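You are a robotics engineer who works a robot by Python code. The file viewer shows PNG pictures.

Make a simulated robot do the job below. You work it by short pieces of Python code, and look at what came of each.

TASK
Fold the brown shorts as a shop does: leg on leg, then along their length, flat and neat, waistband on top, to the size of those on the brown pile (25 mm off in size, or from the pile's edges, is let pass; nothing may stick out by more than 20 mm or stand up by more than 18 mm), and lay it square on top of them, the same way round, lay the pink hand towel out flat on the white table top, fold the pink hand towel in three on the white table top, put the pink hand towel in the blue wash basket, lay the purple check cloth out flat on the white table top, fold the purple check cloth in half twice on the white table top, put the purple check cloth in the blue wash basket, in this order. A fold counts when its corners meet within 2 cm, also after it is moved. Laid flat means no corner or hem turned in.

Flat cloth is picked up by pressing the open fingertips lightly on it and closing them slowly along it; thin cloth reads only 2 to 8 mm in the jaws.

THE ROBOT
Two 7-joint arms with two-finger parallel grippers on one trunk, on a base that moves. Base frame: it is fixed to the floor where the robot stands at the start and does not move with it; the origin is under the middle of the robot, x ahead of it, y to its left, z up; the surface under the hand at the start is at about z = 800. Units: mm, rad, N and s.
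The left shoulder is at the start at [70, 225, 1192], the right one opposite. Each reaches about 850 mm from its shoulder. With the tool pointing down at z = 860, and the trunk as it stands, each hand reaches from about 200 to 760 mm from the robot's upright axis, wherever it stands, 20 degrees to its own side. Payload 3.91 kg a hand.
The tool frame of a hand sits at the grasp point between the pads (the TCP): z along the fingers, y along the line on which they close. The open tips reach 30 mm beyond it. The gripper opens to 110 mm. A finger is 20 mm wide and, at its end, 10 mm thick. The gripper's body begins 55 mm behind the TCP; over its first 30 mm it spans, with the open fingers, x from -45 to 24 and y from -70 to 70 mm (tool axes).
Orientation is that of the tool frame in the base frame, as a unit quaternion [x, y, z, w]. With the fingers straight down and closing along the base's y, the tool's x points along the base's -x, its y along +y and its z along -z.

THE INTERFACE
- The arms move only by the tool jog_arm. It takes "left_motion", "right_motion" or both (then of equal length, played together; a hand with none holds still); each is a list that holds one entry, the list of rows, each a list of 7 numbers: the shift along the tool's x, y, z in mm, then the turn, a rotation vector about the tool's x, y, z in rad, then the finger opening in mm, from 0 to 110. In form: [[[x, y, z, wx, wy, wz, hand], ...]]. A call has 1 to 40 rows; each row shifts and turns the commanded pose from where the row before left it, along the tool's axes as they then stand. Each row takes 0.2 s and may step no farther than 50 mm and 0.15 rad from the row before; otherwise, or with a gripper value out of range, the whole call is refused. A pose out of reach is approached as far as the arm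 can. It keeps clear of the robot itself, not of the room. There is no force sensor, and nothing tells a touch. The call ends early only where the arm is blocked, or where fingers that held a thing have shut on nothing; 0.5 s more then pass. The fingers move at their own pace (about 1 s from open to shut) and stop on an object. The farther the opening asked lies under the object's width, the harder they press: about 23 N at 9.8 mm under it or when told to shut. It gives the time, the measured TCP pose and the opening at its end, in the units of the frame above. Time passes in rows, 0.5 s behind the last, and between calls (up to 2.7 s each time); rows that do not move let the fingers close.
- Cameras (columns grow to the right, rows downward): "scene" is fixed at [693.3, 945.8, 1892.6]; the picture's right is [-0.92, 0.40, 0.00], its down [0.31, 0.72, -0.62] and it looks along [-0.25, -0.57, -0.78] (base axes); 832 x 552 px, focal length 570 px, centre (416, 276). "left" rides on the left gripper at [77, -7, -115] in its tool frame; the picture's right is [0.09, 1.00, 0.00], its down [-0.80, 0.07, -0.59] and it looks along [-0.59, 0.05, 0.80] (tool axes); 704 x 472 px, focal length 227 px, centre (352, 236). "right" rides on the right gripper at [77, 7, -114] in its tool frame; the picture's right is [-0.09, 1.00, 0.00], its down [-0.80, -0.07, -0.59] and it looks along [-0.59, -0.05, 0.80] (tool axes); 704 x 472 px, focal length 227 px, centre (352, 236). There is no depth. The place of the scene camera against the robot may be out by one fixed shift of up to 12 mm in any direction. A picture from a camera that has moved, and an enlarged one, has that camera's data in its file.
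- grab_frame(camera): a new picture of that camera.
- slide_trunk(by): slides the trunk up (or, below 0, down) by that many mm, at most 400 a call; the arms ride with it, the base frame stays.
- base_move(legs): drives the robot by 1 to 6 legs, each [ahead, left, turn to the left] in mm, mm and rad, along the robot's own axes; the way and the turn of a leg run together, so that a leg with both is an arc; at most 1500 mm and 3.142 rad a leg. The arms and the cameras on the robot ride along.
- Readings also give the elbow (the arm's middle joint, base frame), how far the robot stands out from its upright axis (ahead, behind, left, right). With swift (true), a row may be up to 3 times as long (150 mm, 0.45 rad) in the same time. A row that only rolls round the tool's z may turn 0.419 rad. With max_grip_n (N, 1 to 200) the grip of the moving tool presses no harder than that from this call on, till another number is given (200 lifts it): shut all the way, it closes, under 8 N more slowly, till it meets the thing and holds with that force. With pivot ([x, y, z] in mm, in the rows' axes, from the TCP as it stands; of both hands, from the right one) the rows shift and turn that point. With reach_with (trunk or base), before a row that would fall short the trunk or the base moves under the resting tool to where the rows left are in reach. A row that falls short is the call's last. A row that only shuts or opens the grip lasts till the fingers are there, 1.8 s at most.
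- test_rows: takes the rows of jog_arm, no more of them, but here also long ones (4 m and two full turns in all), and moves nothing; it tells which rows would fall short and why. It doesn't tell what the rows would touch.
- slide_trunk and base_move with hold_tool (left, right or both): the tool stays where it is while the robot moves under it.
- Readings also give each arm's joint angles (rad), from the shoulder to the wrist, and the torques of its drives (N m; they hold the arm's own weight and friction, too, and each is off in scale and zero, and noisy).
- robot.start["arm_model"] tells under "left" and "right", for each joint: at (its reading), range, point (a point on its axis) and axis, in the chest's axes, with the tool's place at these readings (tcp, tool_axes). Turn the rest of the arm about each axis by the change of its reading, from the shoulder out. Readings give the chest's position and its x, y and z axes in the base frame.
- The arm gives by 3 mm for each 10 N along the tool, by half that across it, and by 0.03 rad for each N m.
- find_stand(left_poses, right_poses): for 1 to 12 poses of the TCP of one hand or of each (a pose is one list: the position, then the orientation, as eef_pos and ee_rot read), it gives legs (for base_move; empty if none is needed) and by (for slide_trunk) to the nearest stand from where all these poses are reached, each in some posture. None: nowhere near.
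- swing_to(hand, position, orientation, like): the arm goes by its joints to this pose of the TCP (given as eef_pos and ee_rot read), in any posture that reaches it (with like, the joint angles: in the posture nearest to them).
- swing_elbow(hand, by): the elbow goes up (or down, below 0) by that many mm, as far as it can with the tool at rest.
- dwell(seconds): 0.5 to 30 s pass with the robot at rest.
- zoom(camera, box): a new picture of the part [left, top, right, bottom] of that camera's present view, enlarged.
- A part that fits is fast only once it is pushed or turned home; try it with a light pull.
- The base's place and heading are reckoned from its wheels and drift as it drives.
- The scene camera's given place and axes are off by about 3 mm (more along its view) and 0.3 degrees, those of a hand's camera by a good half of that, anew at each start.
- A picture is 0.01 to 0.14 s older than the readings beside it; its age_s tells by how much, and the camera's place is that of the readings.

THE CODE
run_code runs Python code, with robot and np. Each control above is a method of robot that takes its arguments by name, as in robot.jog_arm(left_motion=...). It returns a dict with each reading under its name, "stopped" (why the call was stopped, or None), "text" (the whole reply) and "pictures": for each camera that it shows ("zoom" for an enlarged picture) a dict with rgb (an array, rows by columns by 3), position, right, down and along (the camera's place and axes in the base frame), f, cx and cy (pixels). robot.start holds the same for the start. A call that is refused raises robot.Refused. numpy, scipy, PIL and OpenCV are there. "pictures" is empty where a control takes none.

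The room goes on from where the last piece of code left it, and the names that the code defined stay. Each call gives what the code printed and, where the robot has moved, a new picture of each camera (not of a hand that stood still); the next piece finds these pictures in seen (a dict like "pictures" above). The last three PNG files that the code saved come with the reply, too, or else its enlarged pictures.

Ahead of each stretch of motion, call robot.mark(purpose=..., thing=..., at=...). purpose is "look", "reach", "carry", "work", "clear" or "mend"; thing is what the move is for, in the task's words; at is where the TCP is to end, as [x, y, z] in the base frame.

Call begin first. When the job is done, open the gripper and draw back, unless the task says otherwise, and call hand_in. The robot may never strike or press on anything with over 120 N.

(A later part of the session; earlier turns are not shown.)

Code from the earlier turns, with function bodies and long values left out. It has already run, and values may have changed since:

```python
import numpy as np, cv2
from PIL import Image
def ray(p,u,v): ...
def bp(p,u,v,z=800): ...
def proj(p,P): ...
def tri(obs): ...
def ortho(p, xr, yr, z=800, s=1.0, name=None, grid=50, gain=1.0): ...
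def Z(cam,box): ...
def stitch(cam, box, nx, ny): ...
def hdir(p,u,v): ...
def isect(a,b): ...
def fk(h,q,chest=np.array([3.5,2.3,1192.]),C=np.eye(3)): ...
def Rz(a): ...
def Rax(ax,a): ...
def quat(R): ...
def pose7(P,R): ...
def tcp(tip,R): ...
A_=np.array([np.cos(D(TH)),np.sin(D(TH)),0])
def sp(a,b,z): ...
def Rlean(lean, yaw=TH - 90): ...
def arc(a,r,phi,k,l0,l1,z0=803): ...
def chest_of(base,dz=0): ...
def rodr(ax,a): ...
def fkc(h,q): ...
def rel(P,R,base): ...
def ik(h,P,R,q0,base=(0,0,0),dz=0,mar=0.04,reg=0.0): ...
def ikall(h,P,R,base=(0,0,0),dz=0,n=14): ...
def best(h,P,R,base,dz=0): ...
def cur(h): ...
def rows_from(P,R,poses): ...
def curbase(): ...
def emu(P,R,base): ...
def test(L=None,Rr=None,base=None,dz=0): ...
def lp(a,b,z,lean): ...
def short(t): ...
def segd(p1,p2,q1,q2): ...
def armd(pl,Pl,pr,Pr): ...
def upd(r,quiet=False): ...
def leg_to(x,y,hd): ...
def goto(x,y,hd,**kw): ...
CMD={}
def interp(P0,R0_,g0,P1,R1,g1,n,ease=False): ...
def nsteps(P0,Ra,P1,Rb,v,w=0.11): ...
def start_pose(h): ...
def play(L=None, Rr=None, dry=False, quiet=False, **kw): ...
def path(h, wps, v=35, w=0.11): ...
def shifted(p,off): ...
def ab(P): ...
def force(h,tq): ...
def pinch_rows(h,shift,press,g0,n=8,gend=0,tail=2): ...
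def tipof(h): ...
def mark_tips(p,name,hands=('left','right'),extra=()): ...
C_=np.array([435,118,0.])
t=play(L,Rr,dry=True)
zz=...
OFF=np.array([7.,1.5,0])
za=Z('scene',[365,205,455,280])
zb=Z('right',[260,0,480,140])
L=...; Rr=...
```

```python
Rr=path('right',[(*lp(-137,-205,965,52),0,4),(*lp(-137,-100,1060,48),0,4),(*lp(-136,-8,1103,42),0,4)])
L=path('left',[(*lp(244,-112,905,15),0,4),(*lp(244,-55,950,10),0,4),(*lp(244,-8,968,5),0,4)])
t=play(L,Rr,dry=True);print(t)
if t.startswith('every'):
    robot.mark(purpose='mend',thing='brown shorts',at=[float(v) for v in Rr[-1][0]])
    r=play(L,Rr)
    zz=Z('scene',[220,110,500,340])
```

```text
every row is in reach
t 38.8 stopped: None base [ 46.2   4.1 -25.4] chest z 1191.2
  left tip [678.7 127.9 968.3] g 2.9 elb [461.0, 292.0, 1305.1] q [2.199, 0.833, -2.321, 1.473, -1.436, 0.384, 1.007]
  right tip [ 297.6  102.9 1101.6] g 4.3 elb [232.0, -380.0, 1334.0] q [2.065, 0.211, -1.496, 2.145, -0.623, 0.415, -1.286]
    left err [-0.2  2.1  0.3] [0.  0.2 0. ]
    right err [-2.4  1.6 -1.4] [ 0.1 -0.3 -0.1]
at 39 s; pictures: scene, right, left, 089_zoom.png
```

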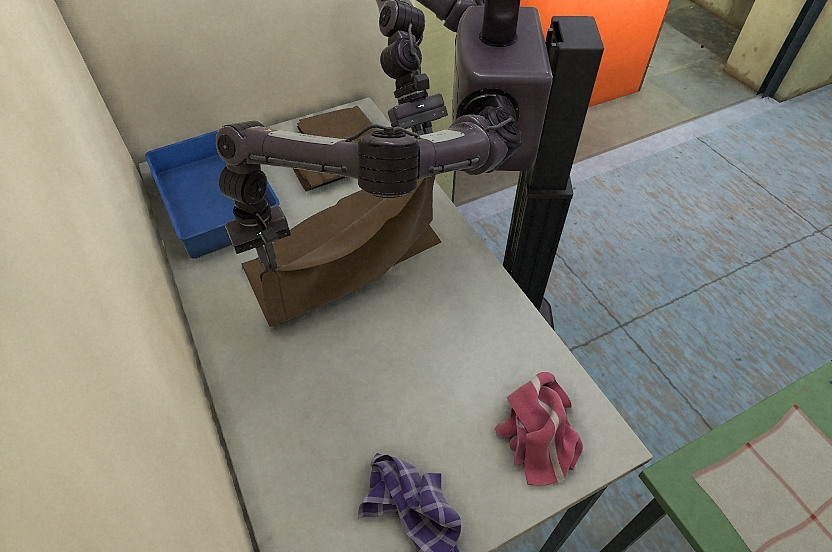

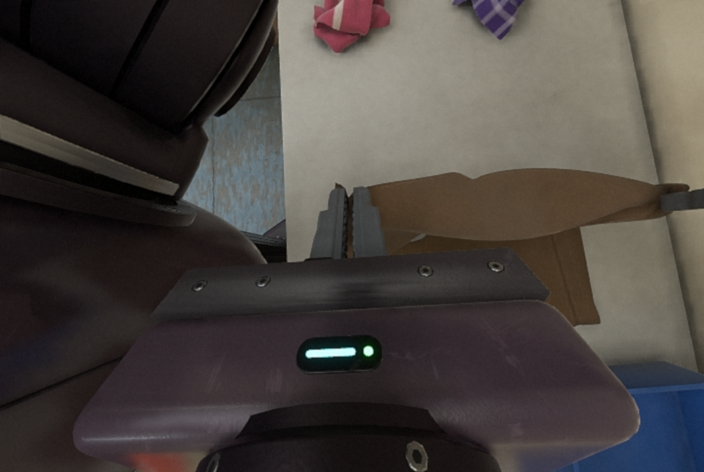

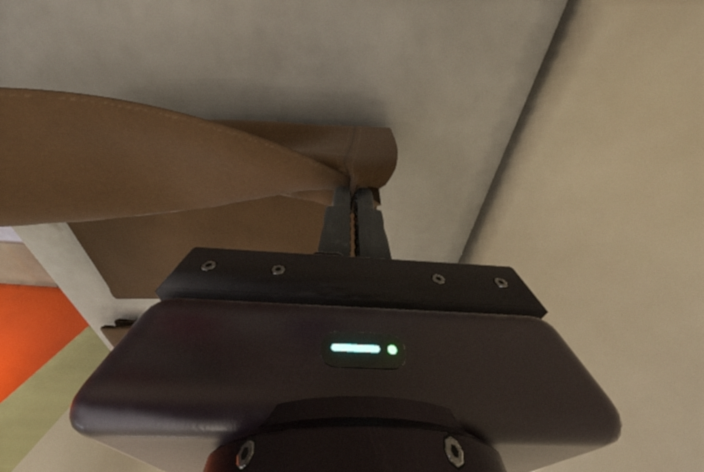

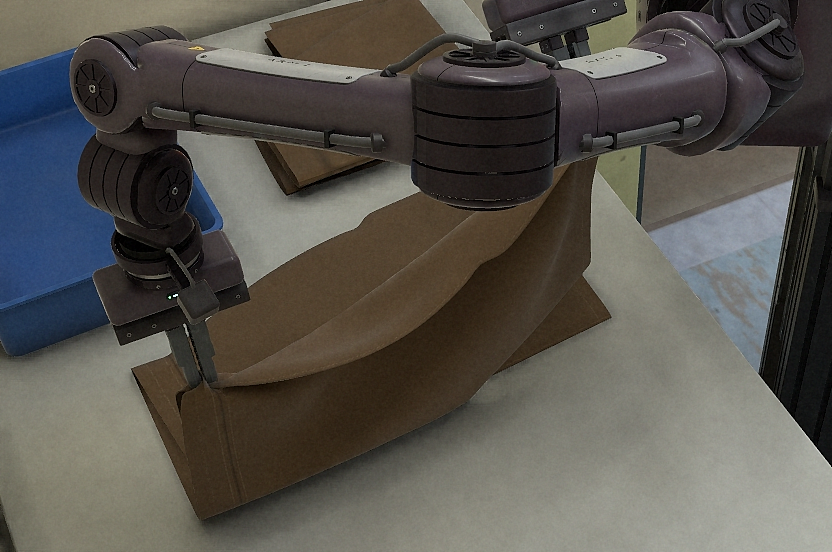

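```python
zo=shifted(zz,OFF)
for z in (805,820,840,860,880): print(z,ab(bp(zo,583,274,z)))
print('bottom inner',ab(bp(zo,610,317,802)),'hemRo?', 'waistR',ab(bp(zo,132,368,805)),'fold waist',ab(bp(zo,203,519,808)))
za=Z('scene',[365,175,465,285]);Image.fromarray(np.clip(za['rgb']*2.1,0,255).astype(np.uint8)).save('a.png')
zb=Z('left',[0,80,300,320]);Image.fromarray(np.clip(zb['rgb']*1.7,0,255).astype(np.uint8)).save('b.png')
```

```text
805 [-190.11 -103.97  805.  ]
820 [-183.1   -91.36  820.  ]
840 [-173.75  -74.54  840.  ]
860 [-164.4   -57.73  860.  ]
880 [-155.05  -40.91  880.  ]
bottom inner [-187.41  -37.03  802.  ] hemRo? waistR [ 289.26 -198.17  805.  ] fold waist [282.74  17.86 808.  ]
at 42 s; pictures: a.png, b.png
```

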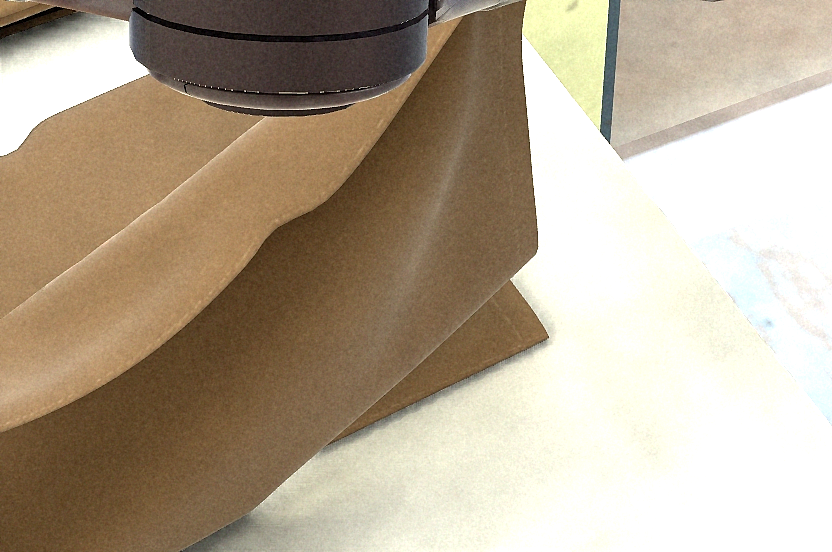

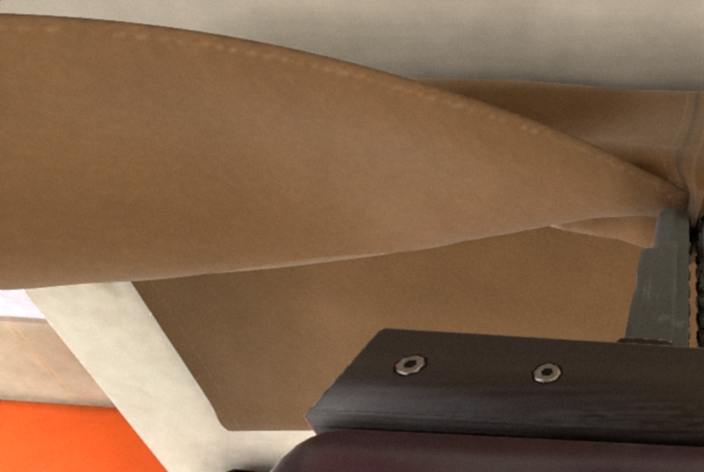

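```python
def show(p,name,g=2.0,gam=1.0):
    im=(np.clip(p['rgb']/255.*g,0,1)**gam*255).astype(np.uint8);Image.fromarray(im).save(name)
za=Z('scene',[375,200,455,280]);show(za,'a.png',3.0)
zb=Z('right',[330,190,520,290]);show(zb,'b.png',2.2)
zc=Z('left',[150,70,450,230]);show(zc,'c.png',2.2)
```

```text
at 43 s; pictures: a.png, b.png, c.png
```

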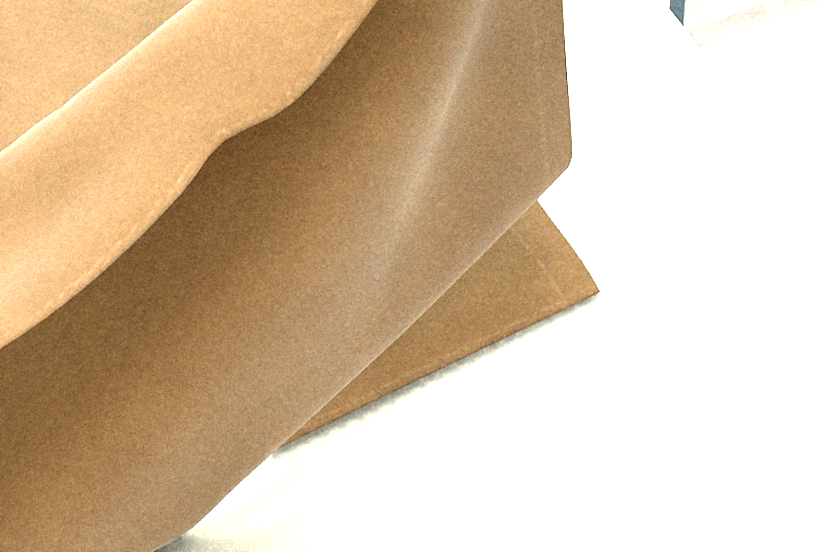

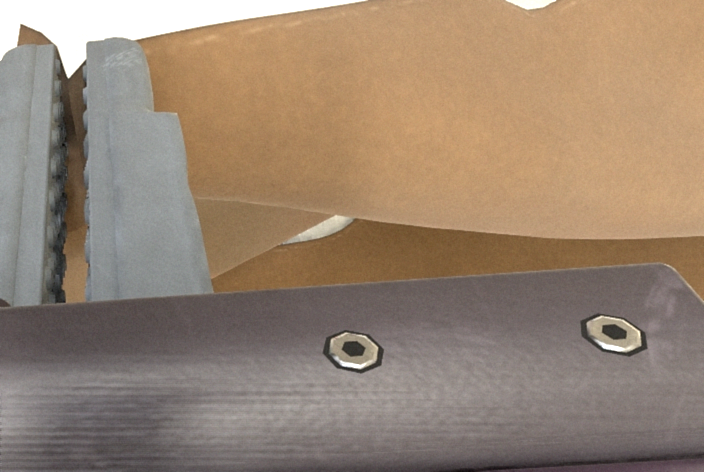

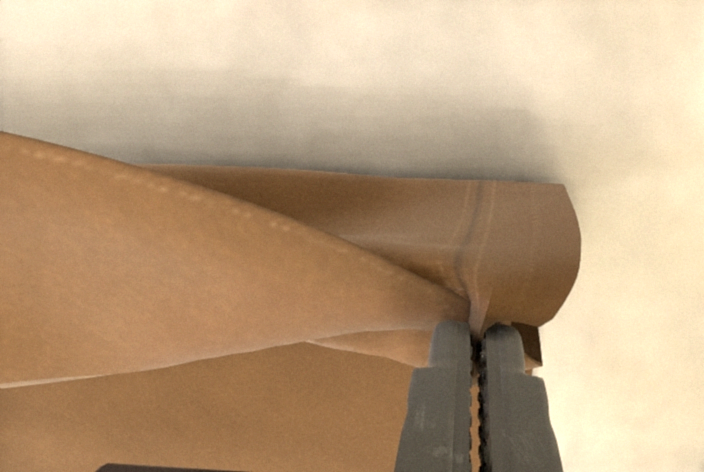

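```python
Rr=path('right',[(*lp(-137,-70,1045,44),0,2),(*lp(-138,-160,965,46),0,3),(*lp(-138,-250,875,48),0,3),(*lp(-138,-288,821,48),0,3)])
L=path('left',[(*lp(244,-42,945,9),0,2),(*lp(244,-95,905,14),0,3),(*lp(244,-148,855,18),0,3),(*lp(244,-172,820,20),0,3)])
t=play(L,Rr,dry=True);print(t)
if t.startswith('every'):
    robot.mark(purpose='work',thing='brown shorts',at=[float(v) for v in Rr[-1][0]])
    r=play(L,Rr)
    zz=Z('scene',[220,140,480,330])
    ortho(shifted(zz,OFF),(200,780),(-260,200),z=808,s=1.8,name='o1.png',gain=1.7)
```

```text
every row is in reach
t 45.3 stopped: None base [ 46.2   4.1 -25.4] chest z 1191.9
  left tip [690.3 -41.7 820.2] g 2.9 elb [471.0, 34.0, 1185.0] q [1.599, -0.014, -2.461, 0.588, -1.401, 0.595, 1.073]
  right tip [ 315.2 -180.5  821.8] g 4.3 elb [113.0, -513.0, 1198.0] q [1.656, 0.848, -2.25, 1.977, -0.51, 0.527, -2.503]
    left err [ 0.8 -3.9  0.2] [0.  0.1 0.3]
    right err [-0.7 -2.2  0.8] [ 0.   0.1 -0. ]
at 46 s; pictures: scene, right, left, o1.png
```

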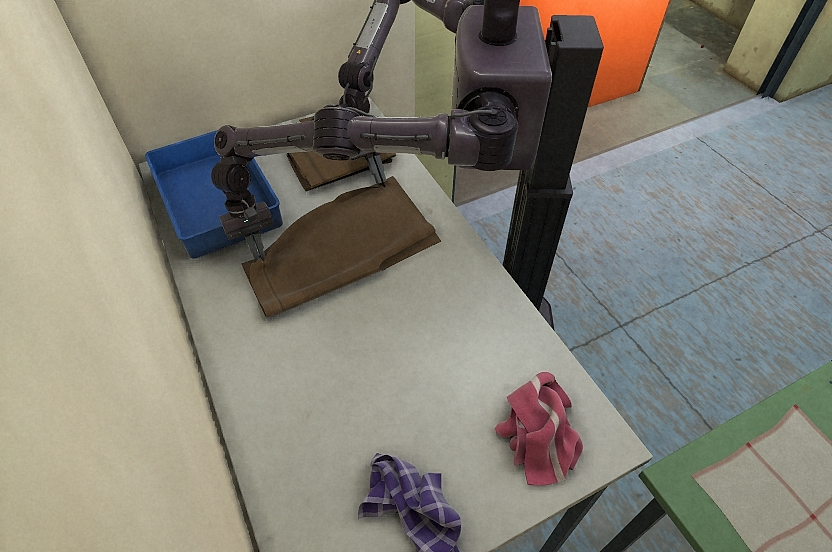

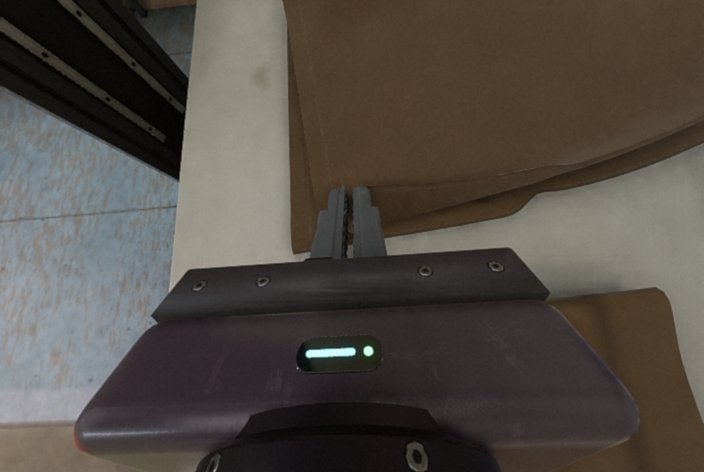

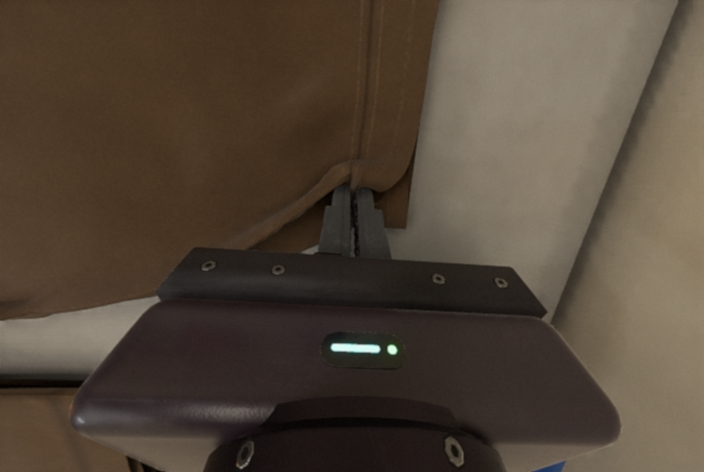

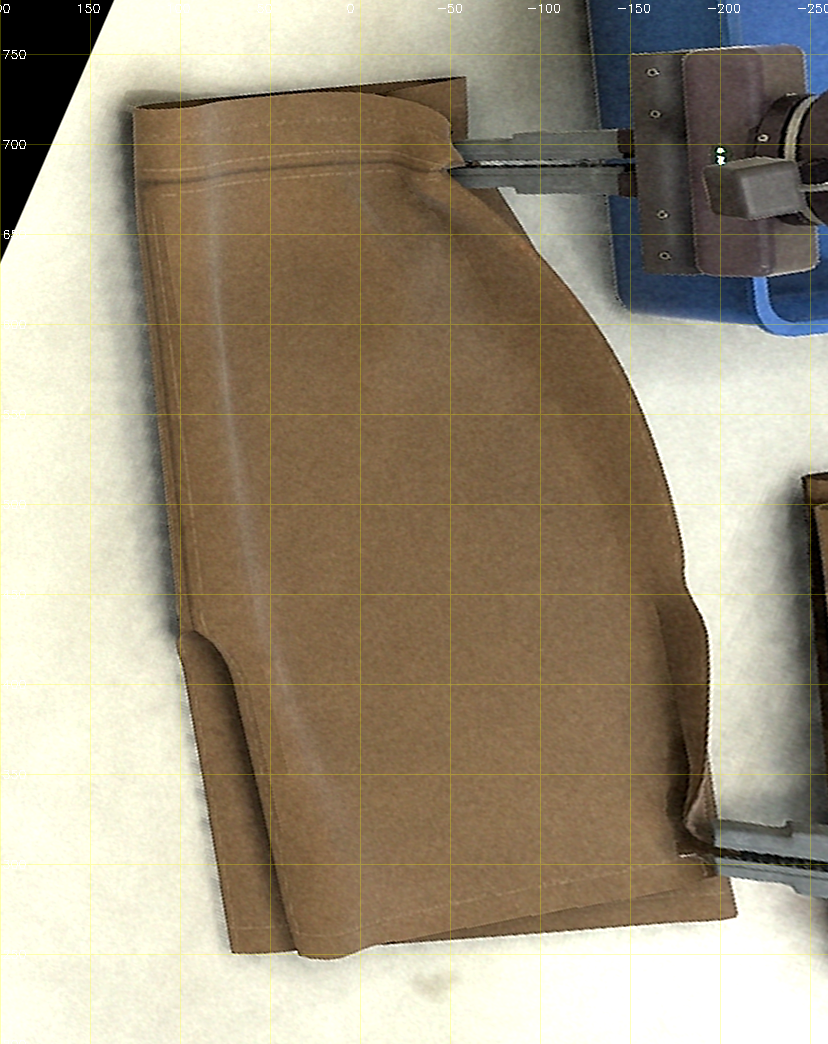

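```python
CMD.clear()
la,lb,lz=ab(tipof('left'));ra,rb,rz=ab(tipof('right'));print(la,lb,lz,ra,rb,rz)
L=path('left',[(*lp(la,lb,lz,20),14,1),(*lp(la+8,lb-3,lz,20),32,2),(*lp(la+16,lb-8,lz+3,20),44,2),(*lp(la+16,lb-14,lz+35,17),50,2),(*lp(la+5,lb-5,lz+85,12),56,2)])
Rr=path('right',[(*lp(ra,rb,rz,48),14,1),(*lp(ra-8,rb-4,rz,48),32,2),(*lp(ra-16,rb-14,rz+2,48),44,2),(*lp(ra-18,rb-40,rz+25,45),50,2),(*lp(ra-10,rb-45,rz+80,36),56,2)])
L+=interp(*L[-1],*lp(18,-42,935,0),64,7);Rr+=interp(*Rr[-1],*lp(18,-250,935,0),64,7)
t=play(L,Rr,dry=True);print(t)
if t.startswith('every'):
    robot.mark(purpose='clear',thing='brown shorts',at=[float(v) for v in Rr[-1][0]])
    r=play(L,Rr)
    zz=Z('scene',[220,140,480,330])
    ortho(shifted(zz,OFF),(200,780),(-260,200),z=808,s=1.8,name='o1.png',gain=1.7)
```

```text
244.48750639363104 -175.8883963110869 820.2179491588456 -138.85967689438775 -290.19029719490203 821.8328180987002
left hand would fall short: row 4, 5 (row 4: joint 3, 5 at its end ; short by 5.0 mm and 0.0 rad; another posture of the arm reaches the last pose)
at 46 s; pictures: scene
```

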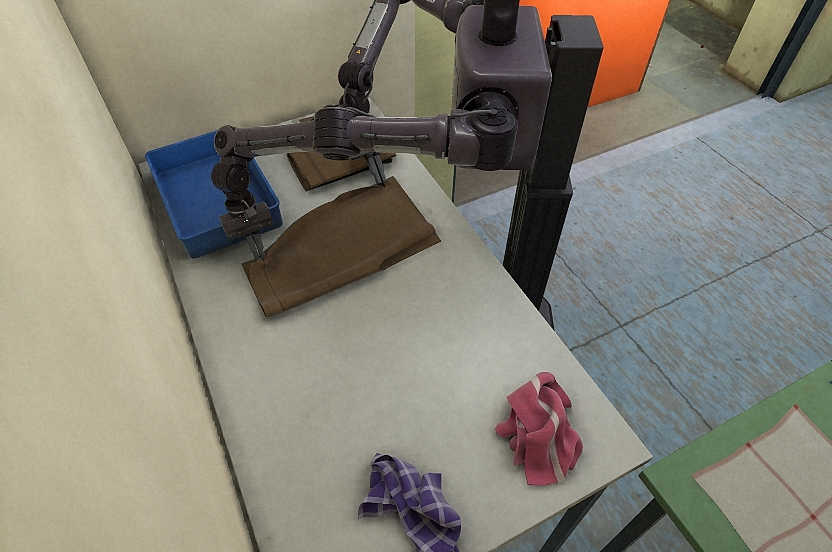

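```python
L=path('left',[(*lp(la,lb,lz,20),14,1),(*lp(la+6,lb-3,lz,17),32,2),(*lp(la+12,lb-9,lz+3,13),44,2),(*lp(la+12,lb-20,lz+35,9),50,2),(*lp(la,lb-10,lz+85,6),56,2)])
L+=interp(*L[-1],*lp(18,-42,935,0),64,7)
t=play(L,Rr,dry=True);print(t)
if t.startswith('every'):
    robot.mark(purpose='clear',thing='brown shorts',at=[float(v) for v in Rr[-1][0]])
    r=play(L,Rr)
    zz=Z('scene',[220,140,480,330])
    ortho(shifted(zz,OFF),(200,780),(-260,200),z=808,s=1.8,name='o1.png',gain=1.7)
```

```text
every row is in reach
t 51.1 stopped: None base [ 46.2   4.2 -25.4] chest z 1191.1
  left tip [454.6  79.5 933.6] g 63.4 elb [429.0, 364.0, 1272.0] q [2.232, 1.126, -2.135, 2.405, -1.398, 0.204, 1.726]
  right tip [ 470.2 -130.1  935.1] g 65.2 elb [269.0, -327.0, 1319.0] q [2.035, -0.007, -1.974, 1.59, -1.161, 0.456, -2.056]
    left err [-1.3  2.4 -1.4] [-0.2 -0.3 -0.1]
    right err [1.3 0.3 0.1] [-0.2  0.3  0.3]
at 51 s; pictures: scene, right, left, o1.png
```

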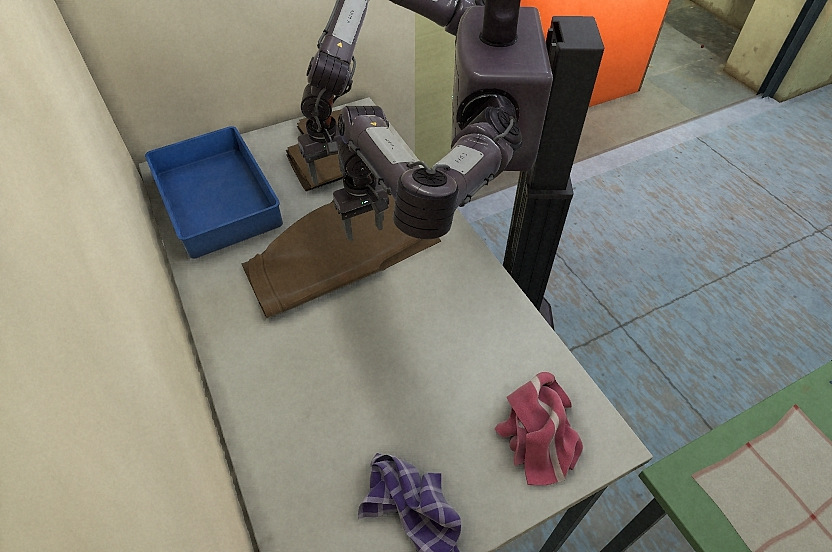

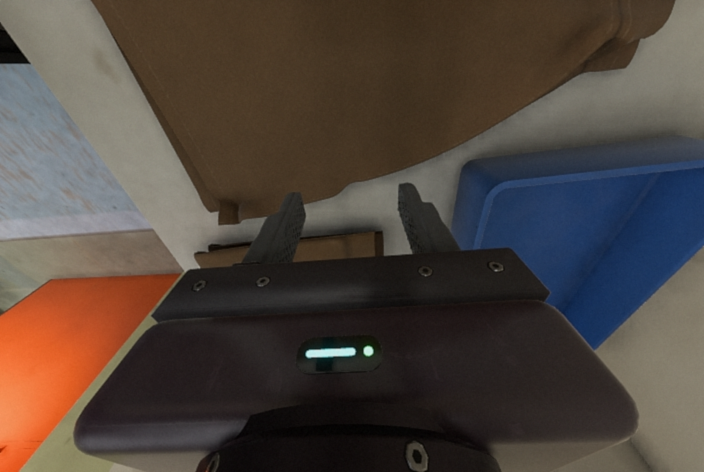

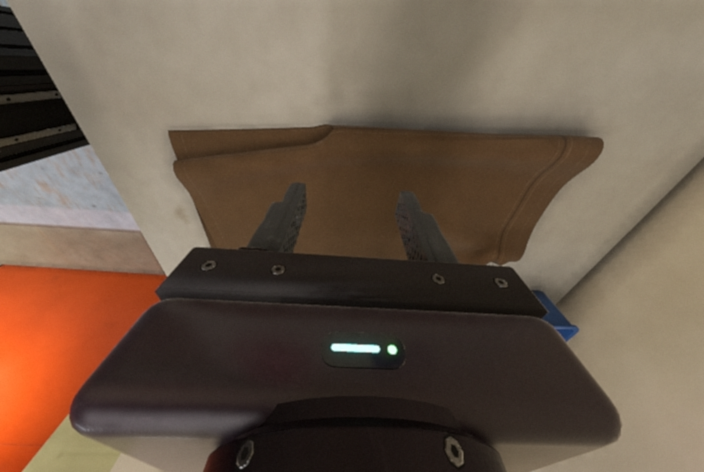

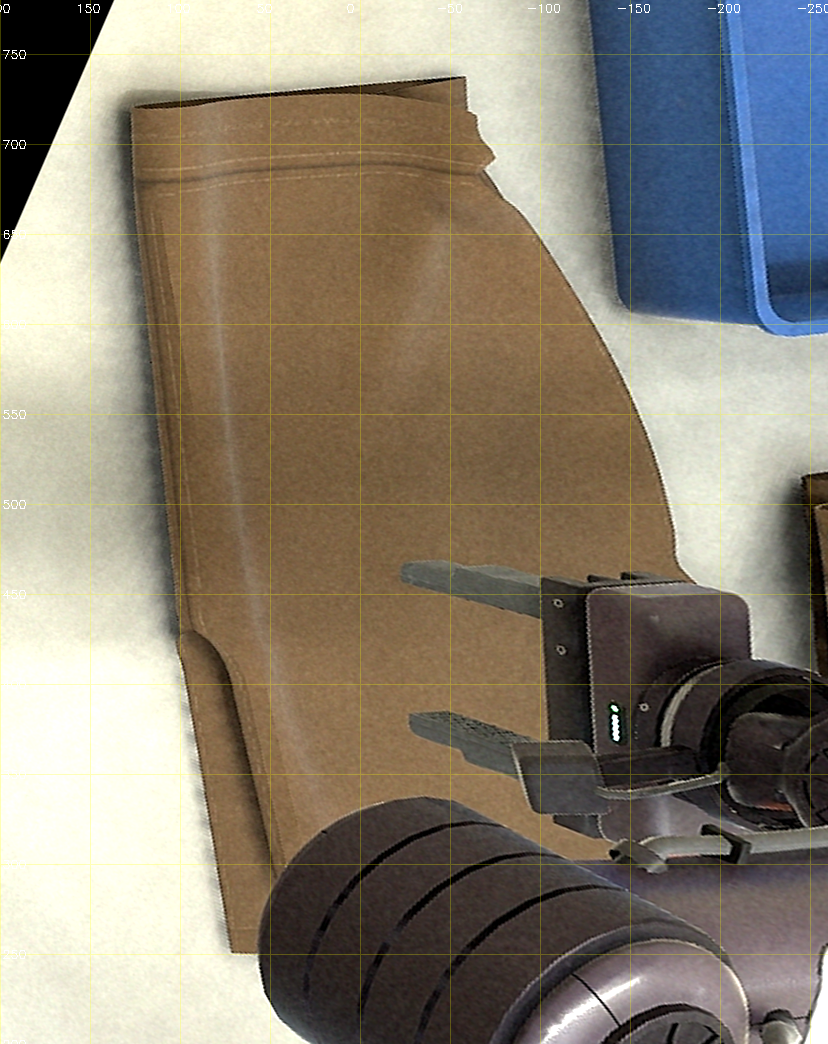

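```python
za=Z('right',[170,150,290,240]);show(za,'a.png',2.2)
zb=Z('right',[560,0,700,100]);show(zb,'b.png',2.2)
zc=Z('scene',[230,225,320,325]);show(zc,'c.png',2.2)
```

```text
at 51 s; pictures: a.png, b.png, c.png
```

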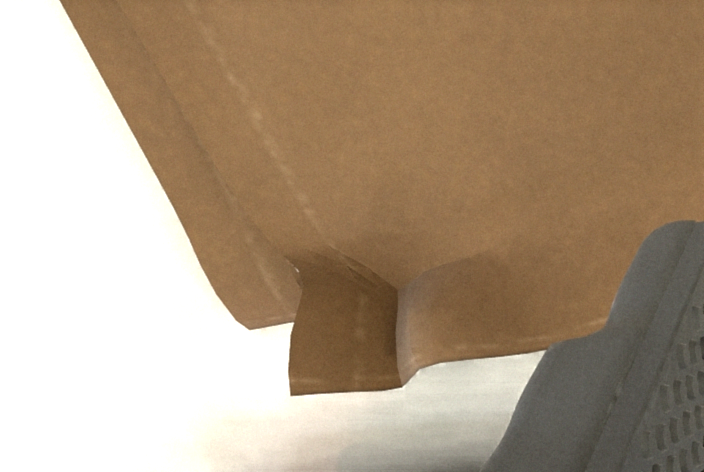

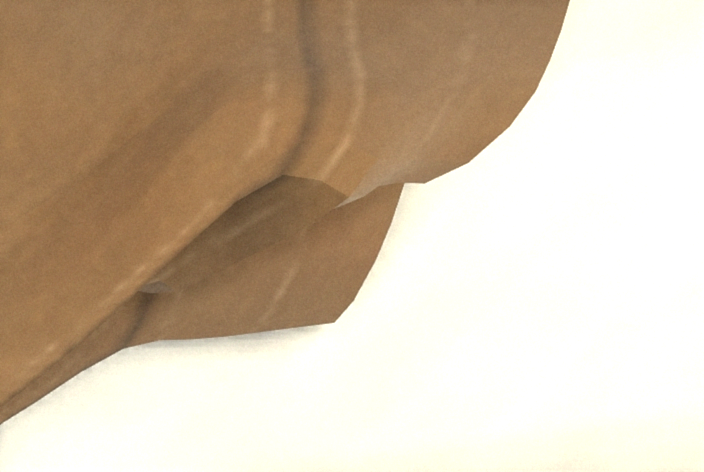

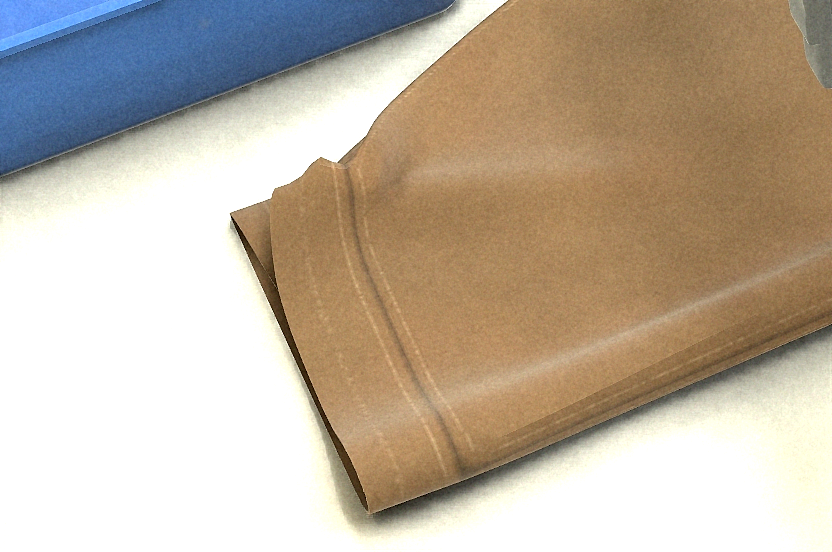

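```python
zo=shifted(zc,OFF)
for n,s_,r_ in [('band end',(345,165),(285,175)),('peak',(322,157),(345,200)),('corner',(272,190),(425,183)),('lower corner',(231,213),(335,322))]:
    X,e=tri([(zo,*s_),(zb,*r_)]);print(n,X,ab(X),e)
zl2=Z('left',[480,110,630,280]);show(zl2,'a.png',2.0)
zl3=Z('left',[150,100,360,240]);show(zl3,'b.png',2.0)
ortho(seen['right'],(200,780),(-260,200),z=808,s=1.8,name='o1.png',gain=1.7)
```

```text
band end [683.4  -37.24 837.91] [ 237.86 -170.95  837.91] [np.float64(0.2), np.float64(0.2)]
peak [691.54 -41.08 842.79] [ 245.74 -175.3   842.79] [np.float64(0.4), np.float64(0.4)]
corner [715.43 -39.35 832.01] [ 269.69 -175.12  832.01] [np.float64(1.9), np.float64(1.9)]
lower corner [736.67 -58.62 806.28] [ 289.64 -195.72  806.28] [np.float64(0.6), np.float64(0.6)]
at 51 s; pictures: a.png, b.png, o1.png
```

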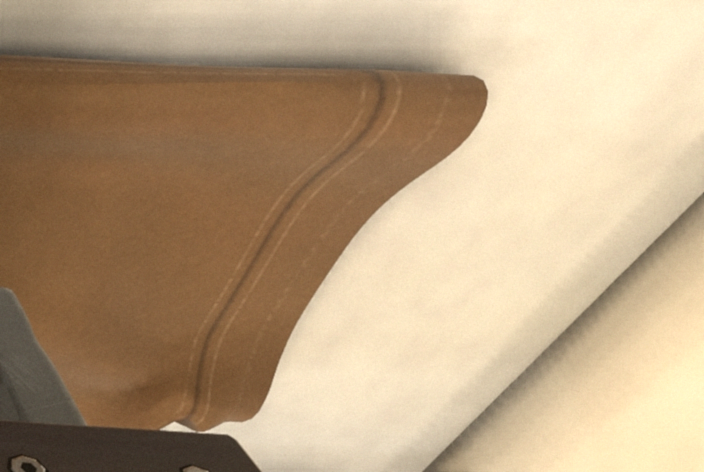

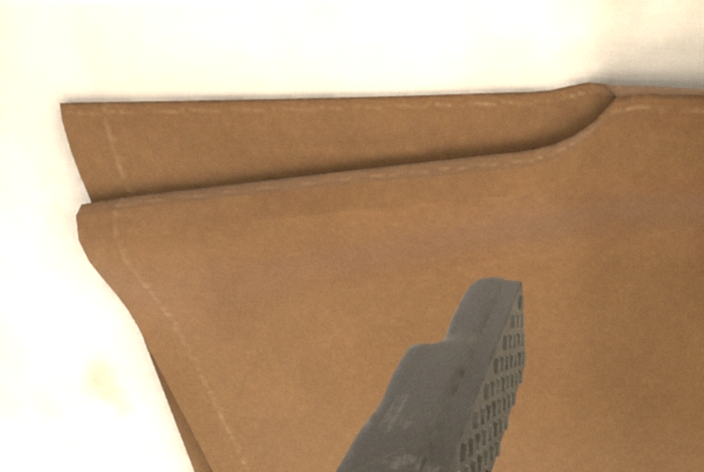

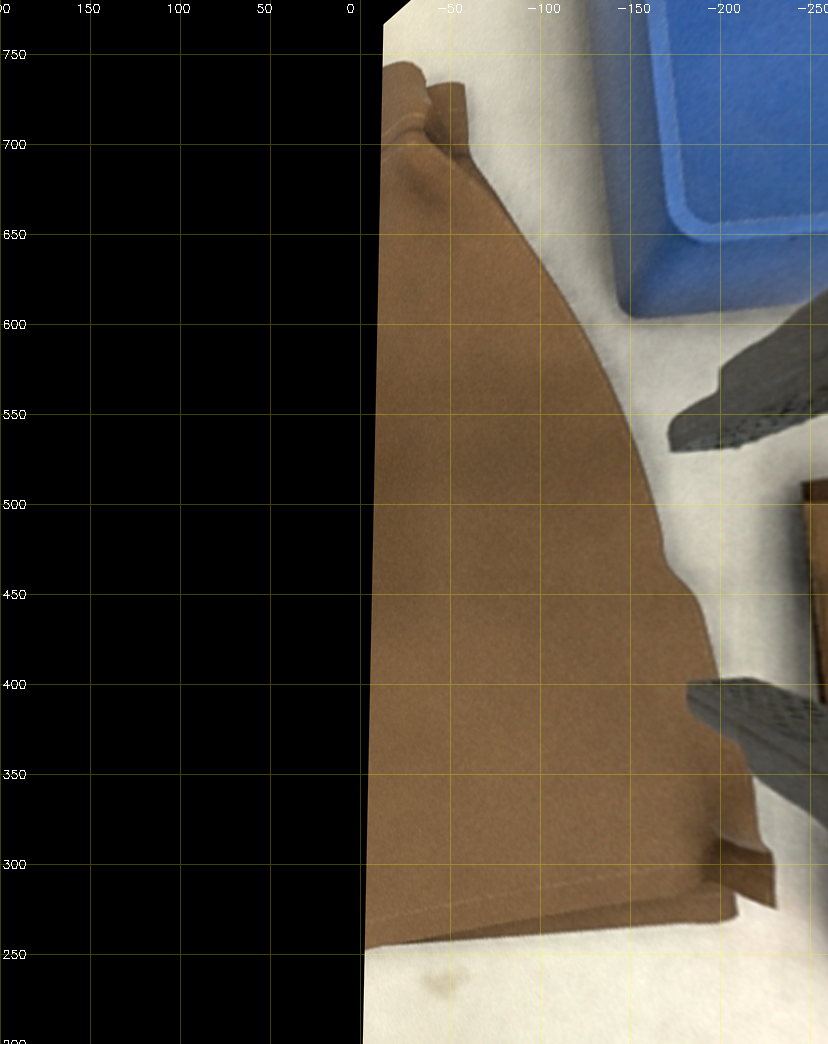

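```python
def bpa(p,u,v,a):
    o,d=ray(p,u,v);t=(a-(o-C_)@A_)/(d@A_);return ab(o+d*t)
print('waist edge from left cam, a=285')
for uv in [(475,76),(487,92),(480,118),(450,148),(410,180),(370,215),(335,258),(305,305),(285,355),(270,398),(255,420)]: print(uv,bpa(zl2,*uv,284))
print('scene')
for uv in [(372,513),(366,490),(355,462),(340,435),(320,400),(300,355),(283,305),(272,250)]: print(uv,bpa(zo,*uv,284))
print('hem inner')
for uv in [(62,103),(90,202),(80,206),(77,235),(90,262),(130,305),(150,350)]: print(uv,bpa(zl3,*uv,-190))
print('hem corner')
for z in (806,815,825,835): print(z,ab(bp(za,290,395,z)),ab(bp(za,402,386,z)))
print(ab(bp(za,250,329,804)))
```

```text
waist edge from left cam, a=285
(475, 76) [284.     0.32 816.9 ]
(487, 92) [284.    -3.53 825.38]
(480, 118) [284.   -12.17 829.52]
(450, 148) [284.   -24.99 826.5 ]
(410, 180) [284.   -41.14 819.81]
(370, 215) [284.   -60.37 813.18]
(335, 258) [284.   -83.86 810.61]
(305, 305) [ 284.   -110.1   811.55]
(285, 355) [ 284.   -136.45  818.65]
(270, 398) [ 284.   -159.53  826.2 ]
(255, 420) [ 284.   -175.15  826.58]
scene
(372, 513) [284.   -13.16 801.96]
(366, 490) [284.     6.94 844.44]
(355, 462) [284.    -1.34 853.62]
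(340, 435) [284.   -49.72 812.7 ]
(320, 400) [ 284.   -125.73  746.21]
(300, 355) [ 284.   -167.2   731.43]
(283, 305) [ 284.   -152.27  785.76]
(272, 250) [284.   -60.34 924.84]
hem inner
(62, 103) [-190.    -35.55  803.75]
(90, 202) [-190.    -67.27  807.83]
(80, 206) [-190.    -66.89  813.25]
(77, 235) [-190.    -74.84  819.75]
(90, 262) [-190.    -85.14  818.67]
(130, 305) [-190.   -107.35  807.04]
(150, 350) [-190.   -128.    805.27]
hem corner
806 [-183.75 -340.26  806.  ] [-151.49 -339.86  806.  ]
815 [-176.8  -334.74  815.  ] [-145.6  -334.36  815.  ]
825 [-169.07 -328.61  825.  ] [-139.06 -328.24  825.  ]
835 [-161.35 -322.47  835.  ] [-132.51 -322.12  835.  ]
[-186.73 -319.9   804.  ]
at 51 s; pictures: none, as the robot has not moved
```

```python
upd(robot.dwell(seconds=4),True)
zb2=Z('right',[560,0,700,100]);za2=Z('right',[170,150,290,240]);zl4=Z('left',[480,110,630,280])
def sbs(ps,name,g=2.0):
    Image.fromarray(np.clip(np.hstack([p['rgb'] for p in ps])*g,0,255).astype(np.uint8)).save(name)
sbs([zb,zb2],'a.png');sbs([za,za2],'b.png');sbs([zl2,zl4],'c.png')
```

```text
at 55 s; pictures: scene, a.png, b.png, c.png
```

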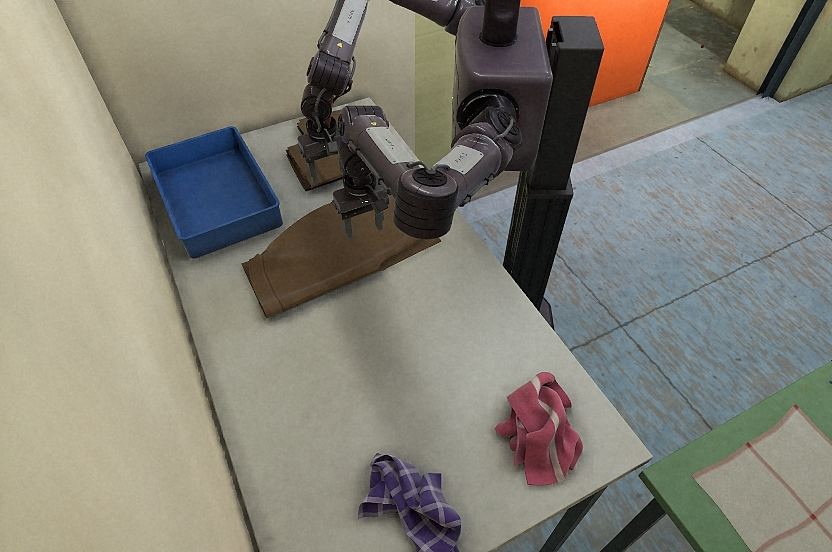

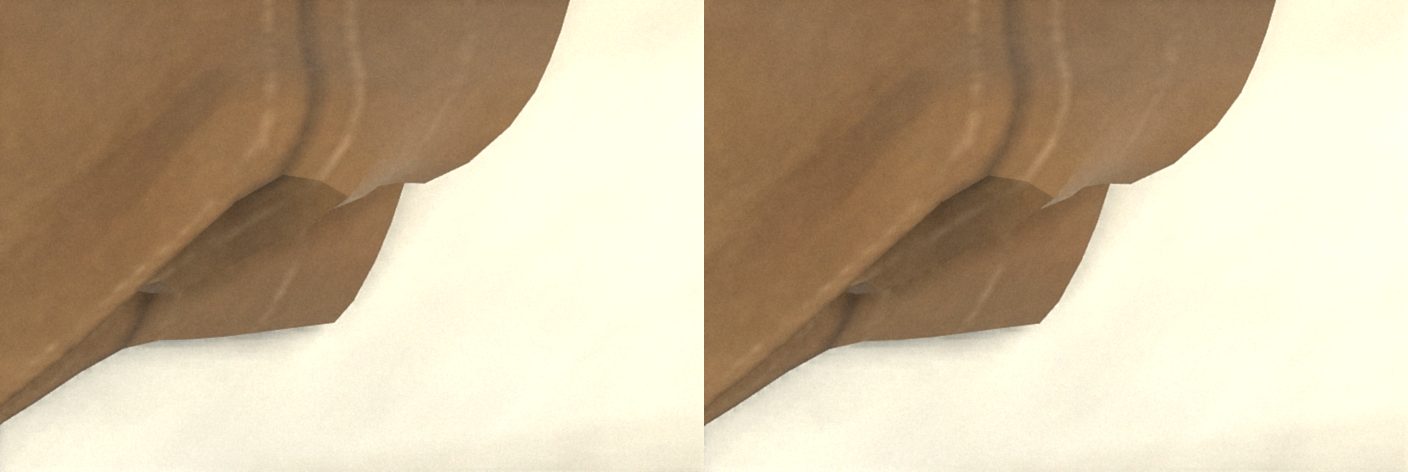

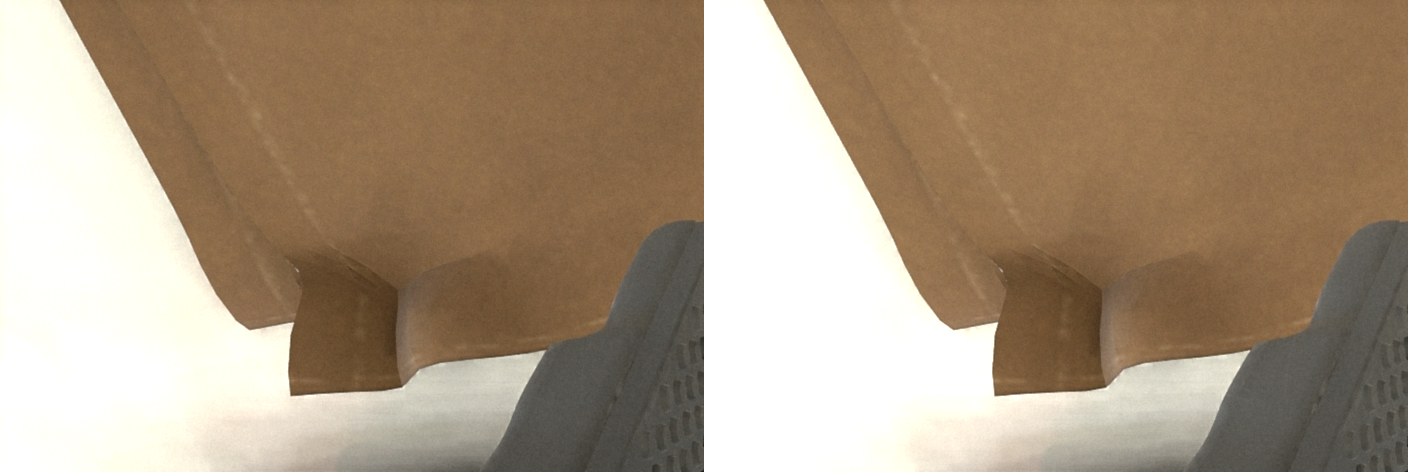

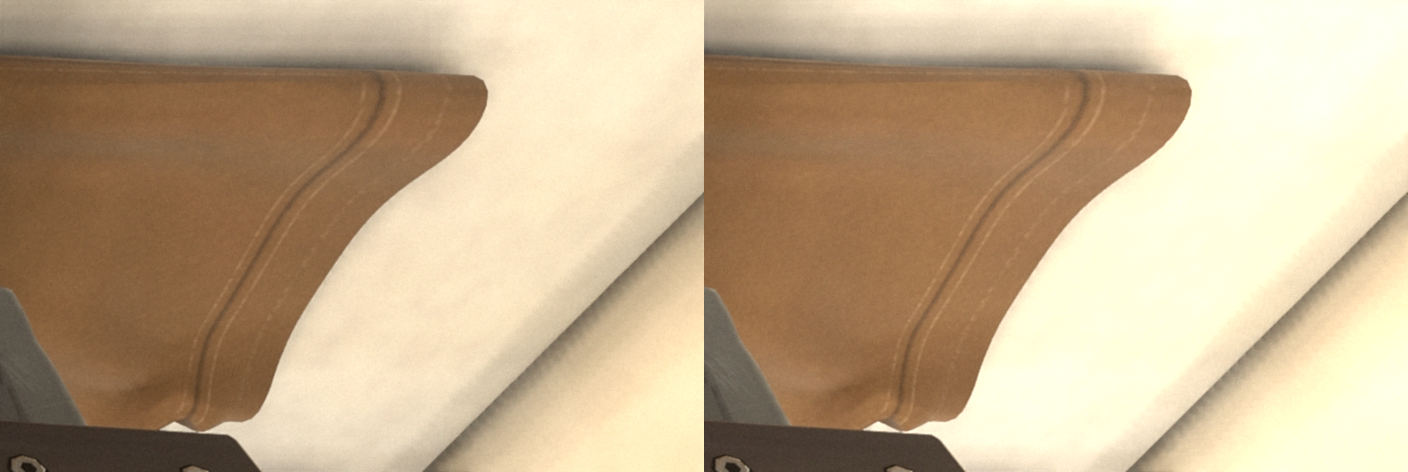

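```python
print('V bottom',ab(bp(zb2,140,292,808)))
CMD.clear()
L=path('left',[(*lp(170,-135,900,0),44,5),(*lp(231,-163,862,0),42,3),(*lp(231,-164,838,0),42,2),(*lp(235,-175,820,0),50,3),(*lp(238,-183,803,0),58,3),(*lp(243,-183,802,0),68,3),(*lp(243,-183,802,0),68,2),(*lp(240,-180,830,0),68,2),(*lp(215,-150,890,0),60,2)])
Rr=path('right',[(*lp(-110,-305,890,0),30,5),(*lp(-148,-324,850,0),22,3),(*lp(-148,-324,826,0),22,2),(*lp(-150,-324,812,0),25,3),(*lp(-152,-324,801.5,0),28,3),(*lp(-155,-324,801,0),36,3),(*lp(-155,-324,801,0),36,2),(*lp(-153,-322,830,0),36,2),(*lp(-130,-305,890,0),44,2)])
t=play(L,Rr,dry=True);print(t,len(L),len(Rr))
if t.startswith('every'):
    robot.mark(purpose='mend',thing='brown shorts',at=[float(v) for v in L[-5][0]])
    r=play(L,Rr)
    zz=Z('scene',[220,140,480,330])
    ortho(shifted(zz,OFF),(200,780),(-260,200),z=808,s=1.8,name='o1.png',gain=1.7)
```

```text
V bottom [ 245.34 -186.53  808.  ]
every row is in reach 25 25
t 61.0 stopped: None base [ 46.2   4.1 -25.4] chest z 1191.3
  left tip [658.9 -17.4 889.7] g 60.5 elb [496.0, 214.0, 1266.0] q [1.908, 0.602, -2.147, 1.419, -1.232, 0.325, 1.306]
  right tip [ 324.3 -194.7  888.9] g 43.9 elb [207.0, -429.0, 1306.0] q [2.018, 0.393, -2.026, 2.227, -1.108, 0.154, -1.869]
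    left err [-0.3  0.4 -0.3] [0.  0.  0.3]
    right err [-0.9  0.1 -1.1] [-0.1 -0.4  0. ]
at 61 s; pictures: scene, right, left, o1.png
```

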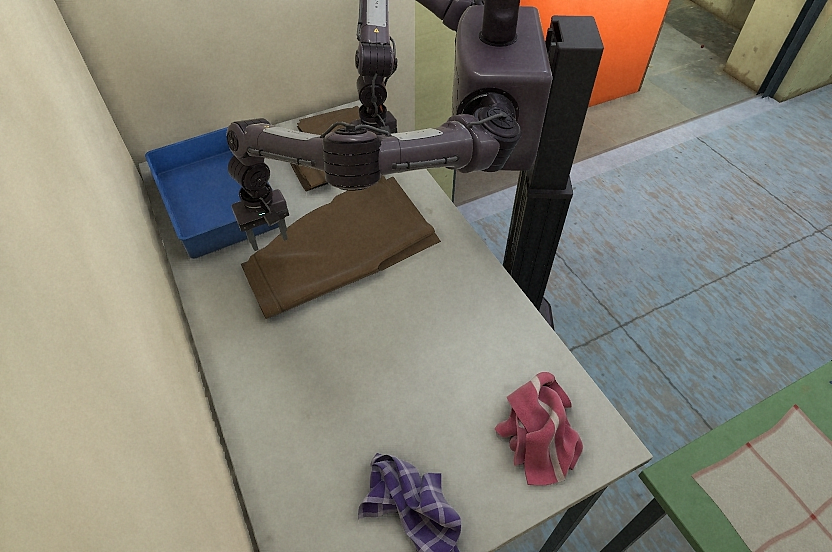

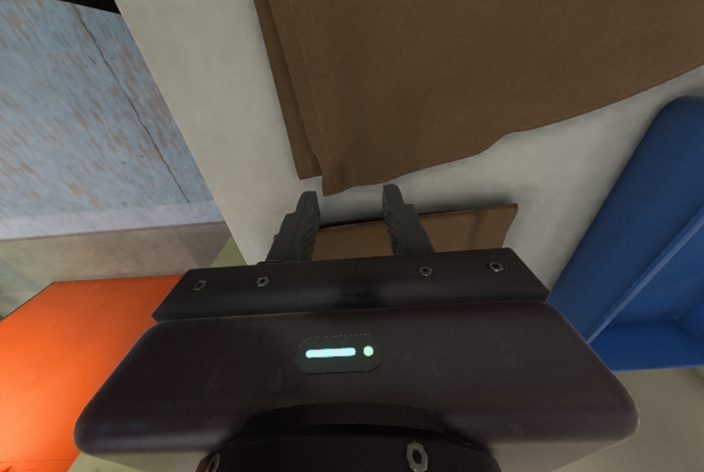

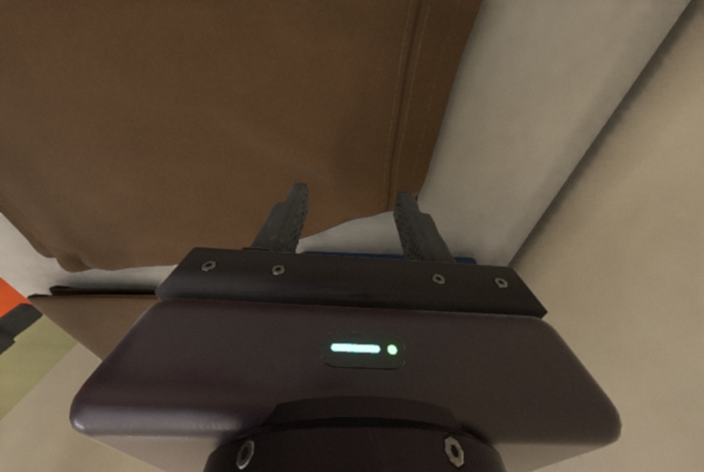

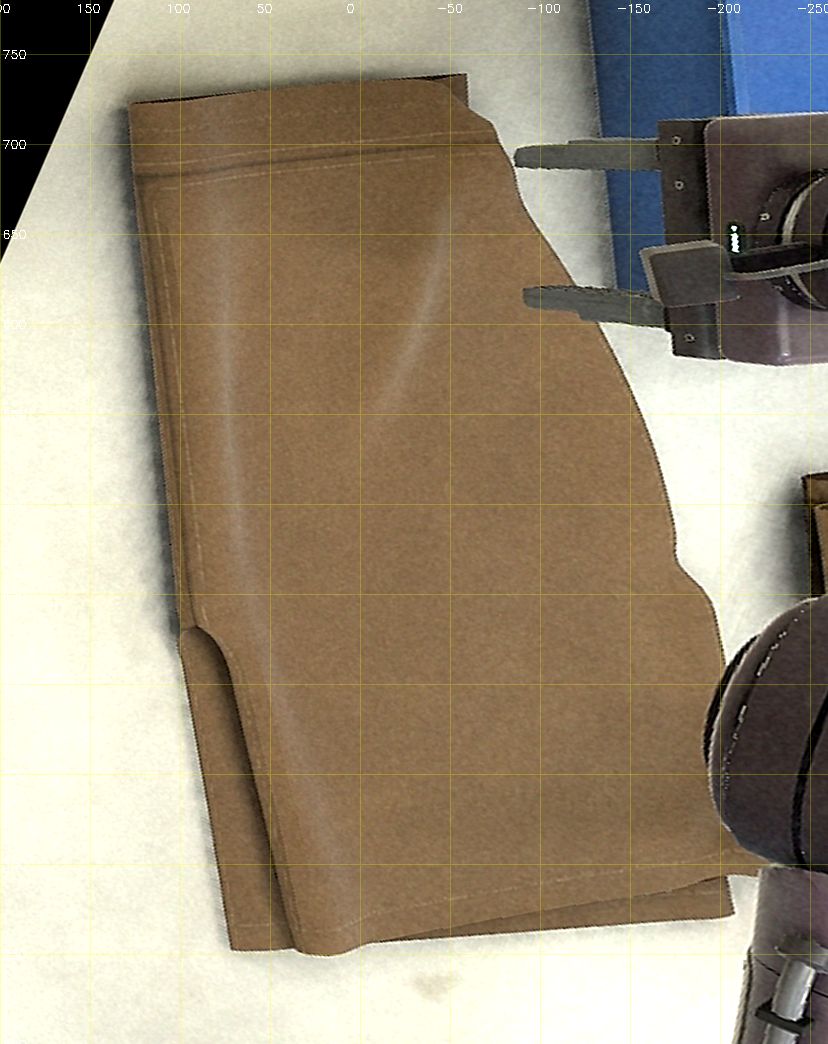

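```python
za=Z('right',[270,100,450,220]);zb=Z('left',[280,130,460,250]);zc=Z('scene',[230,225,320,325])
show(za,'a.png',2.2);show(zb,'b.png',2.2);show(zc,'c.png',2.2)
```

```text
at 61 s; pictures: a.png, b.png, c.png
```

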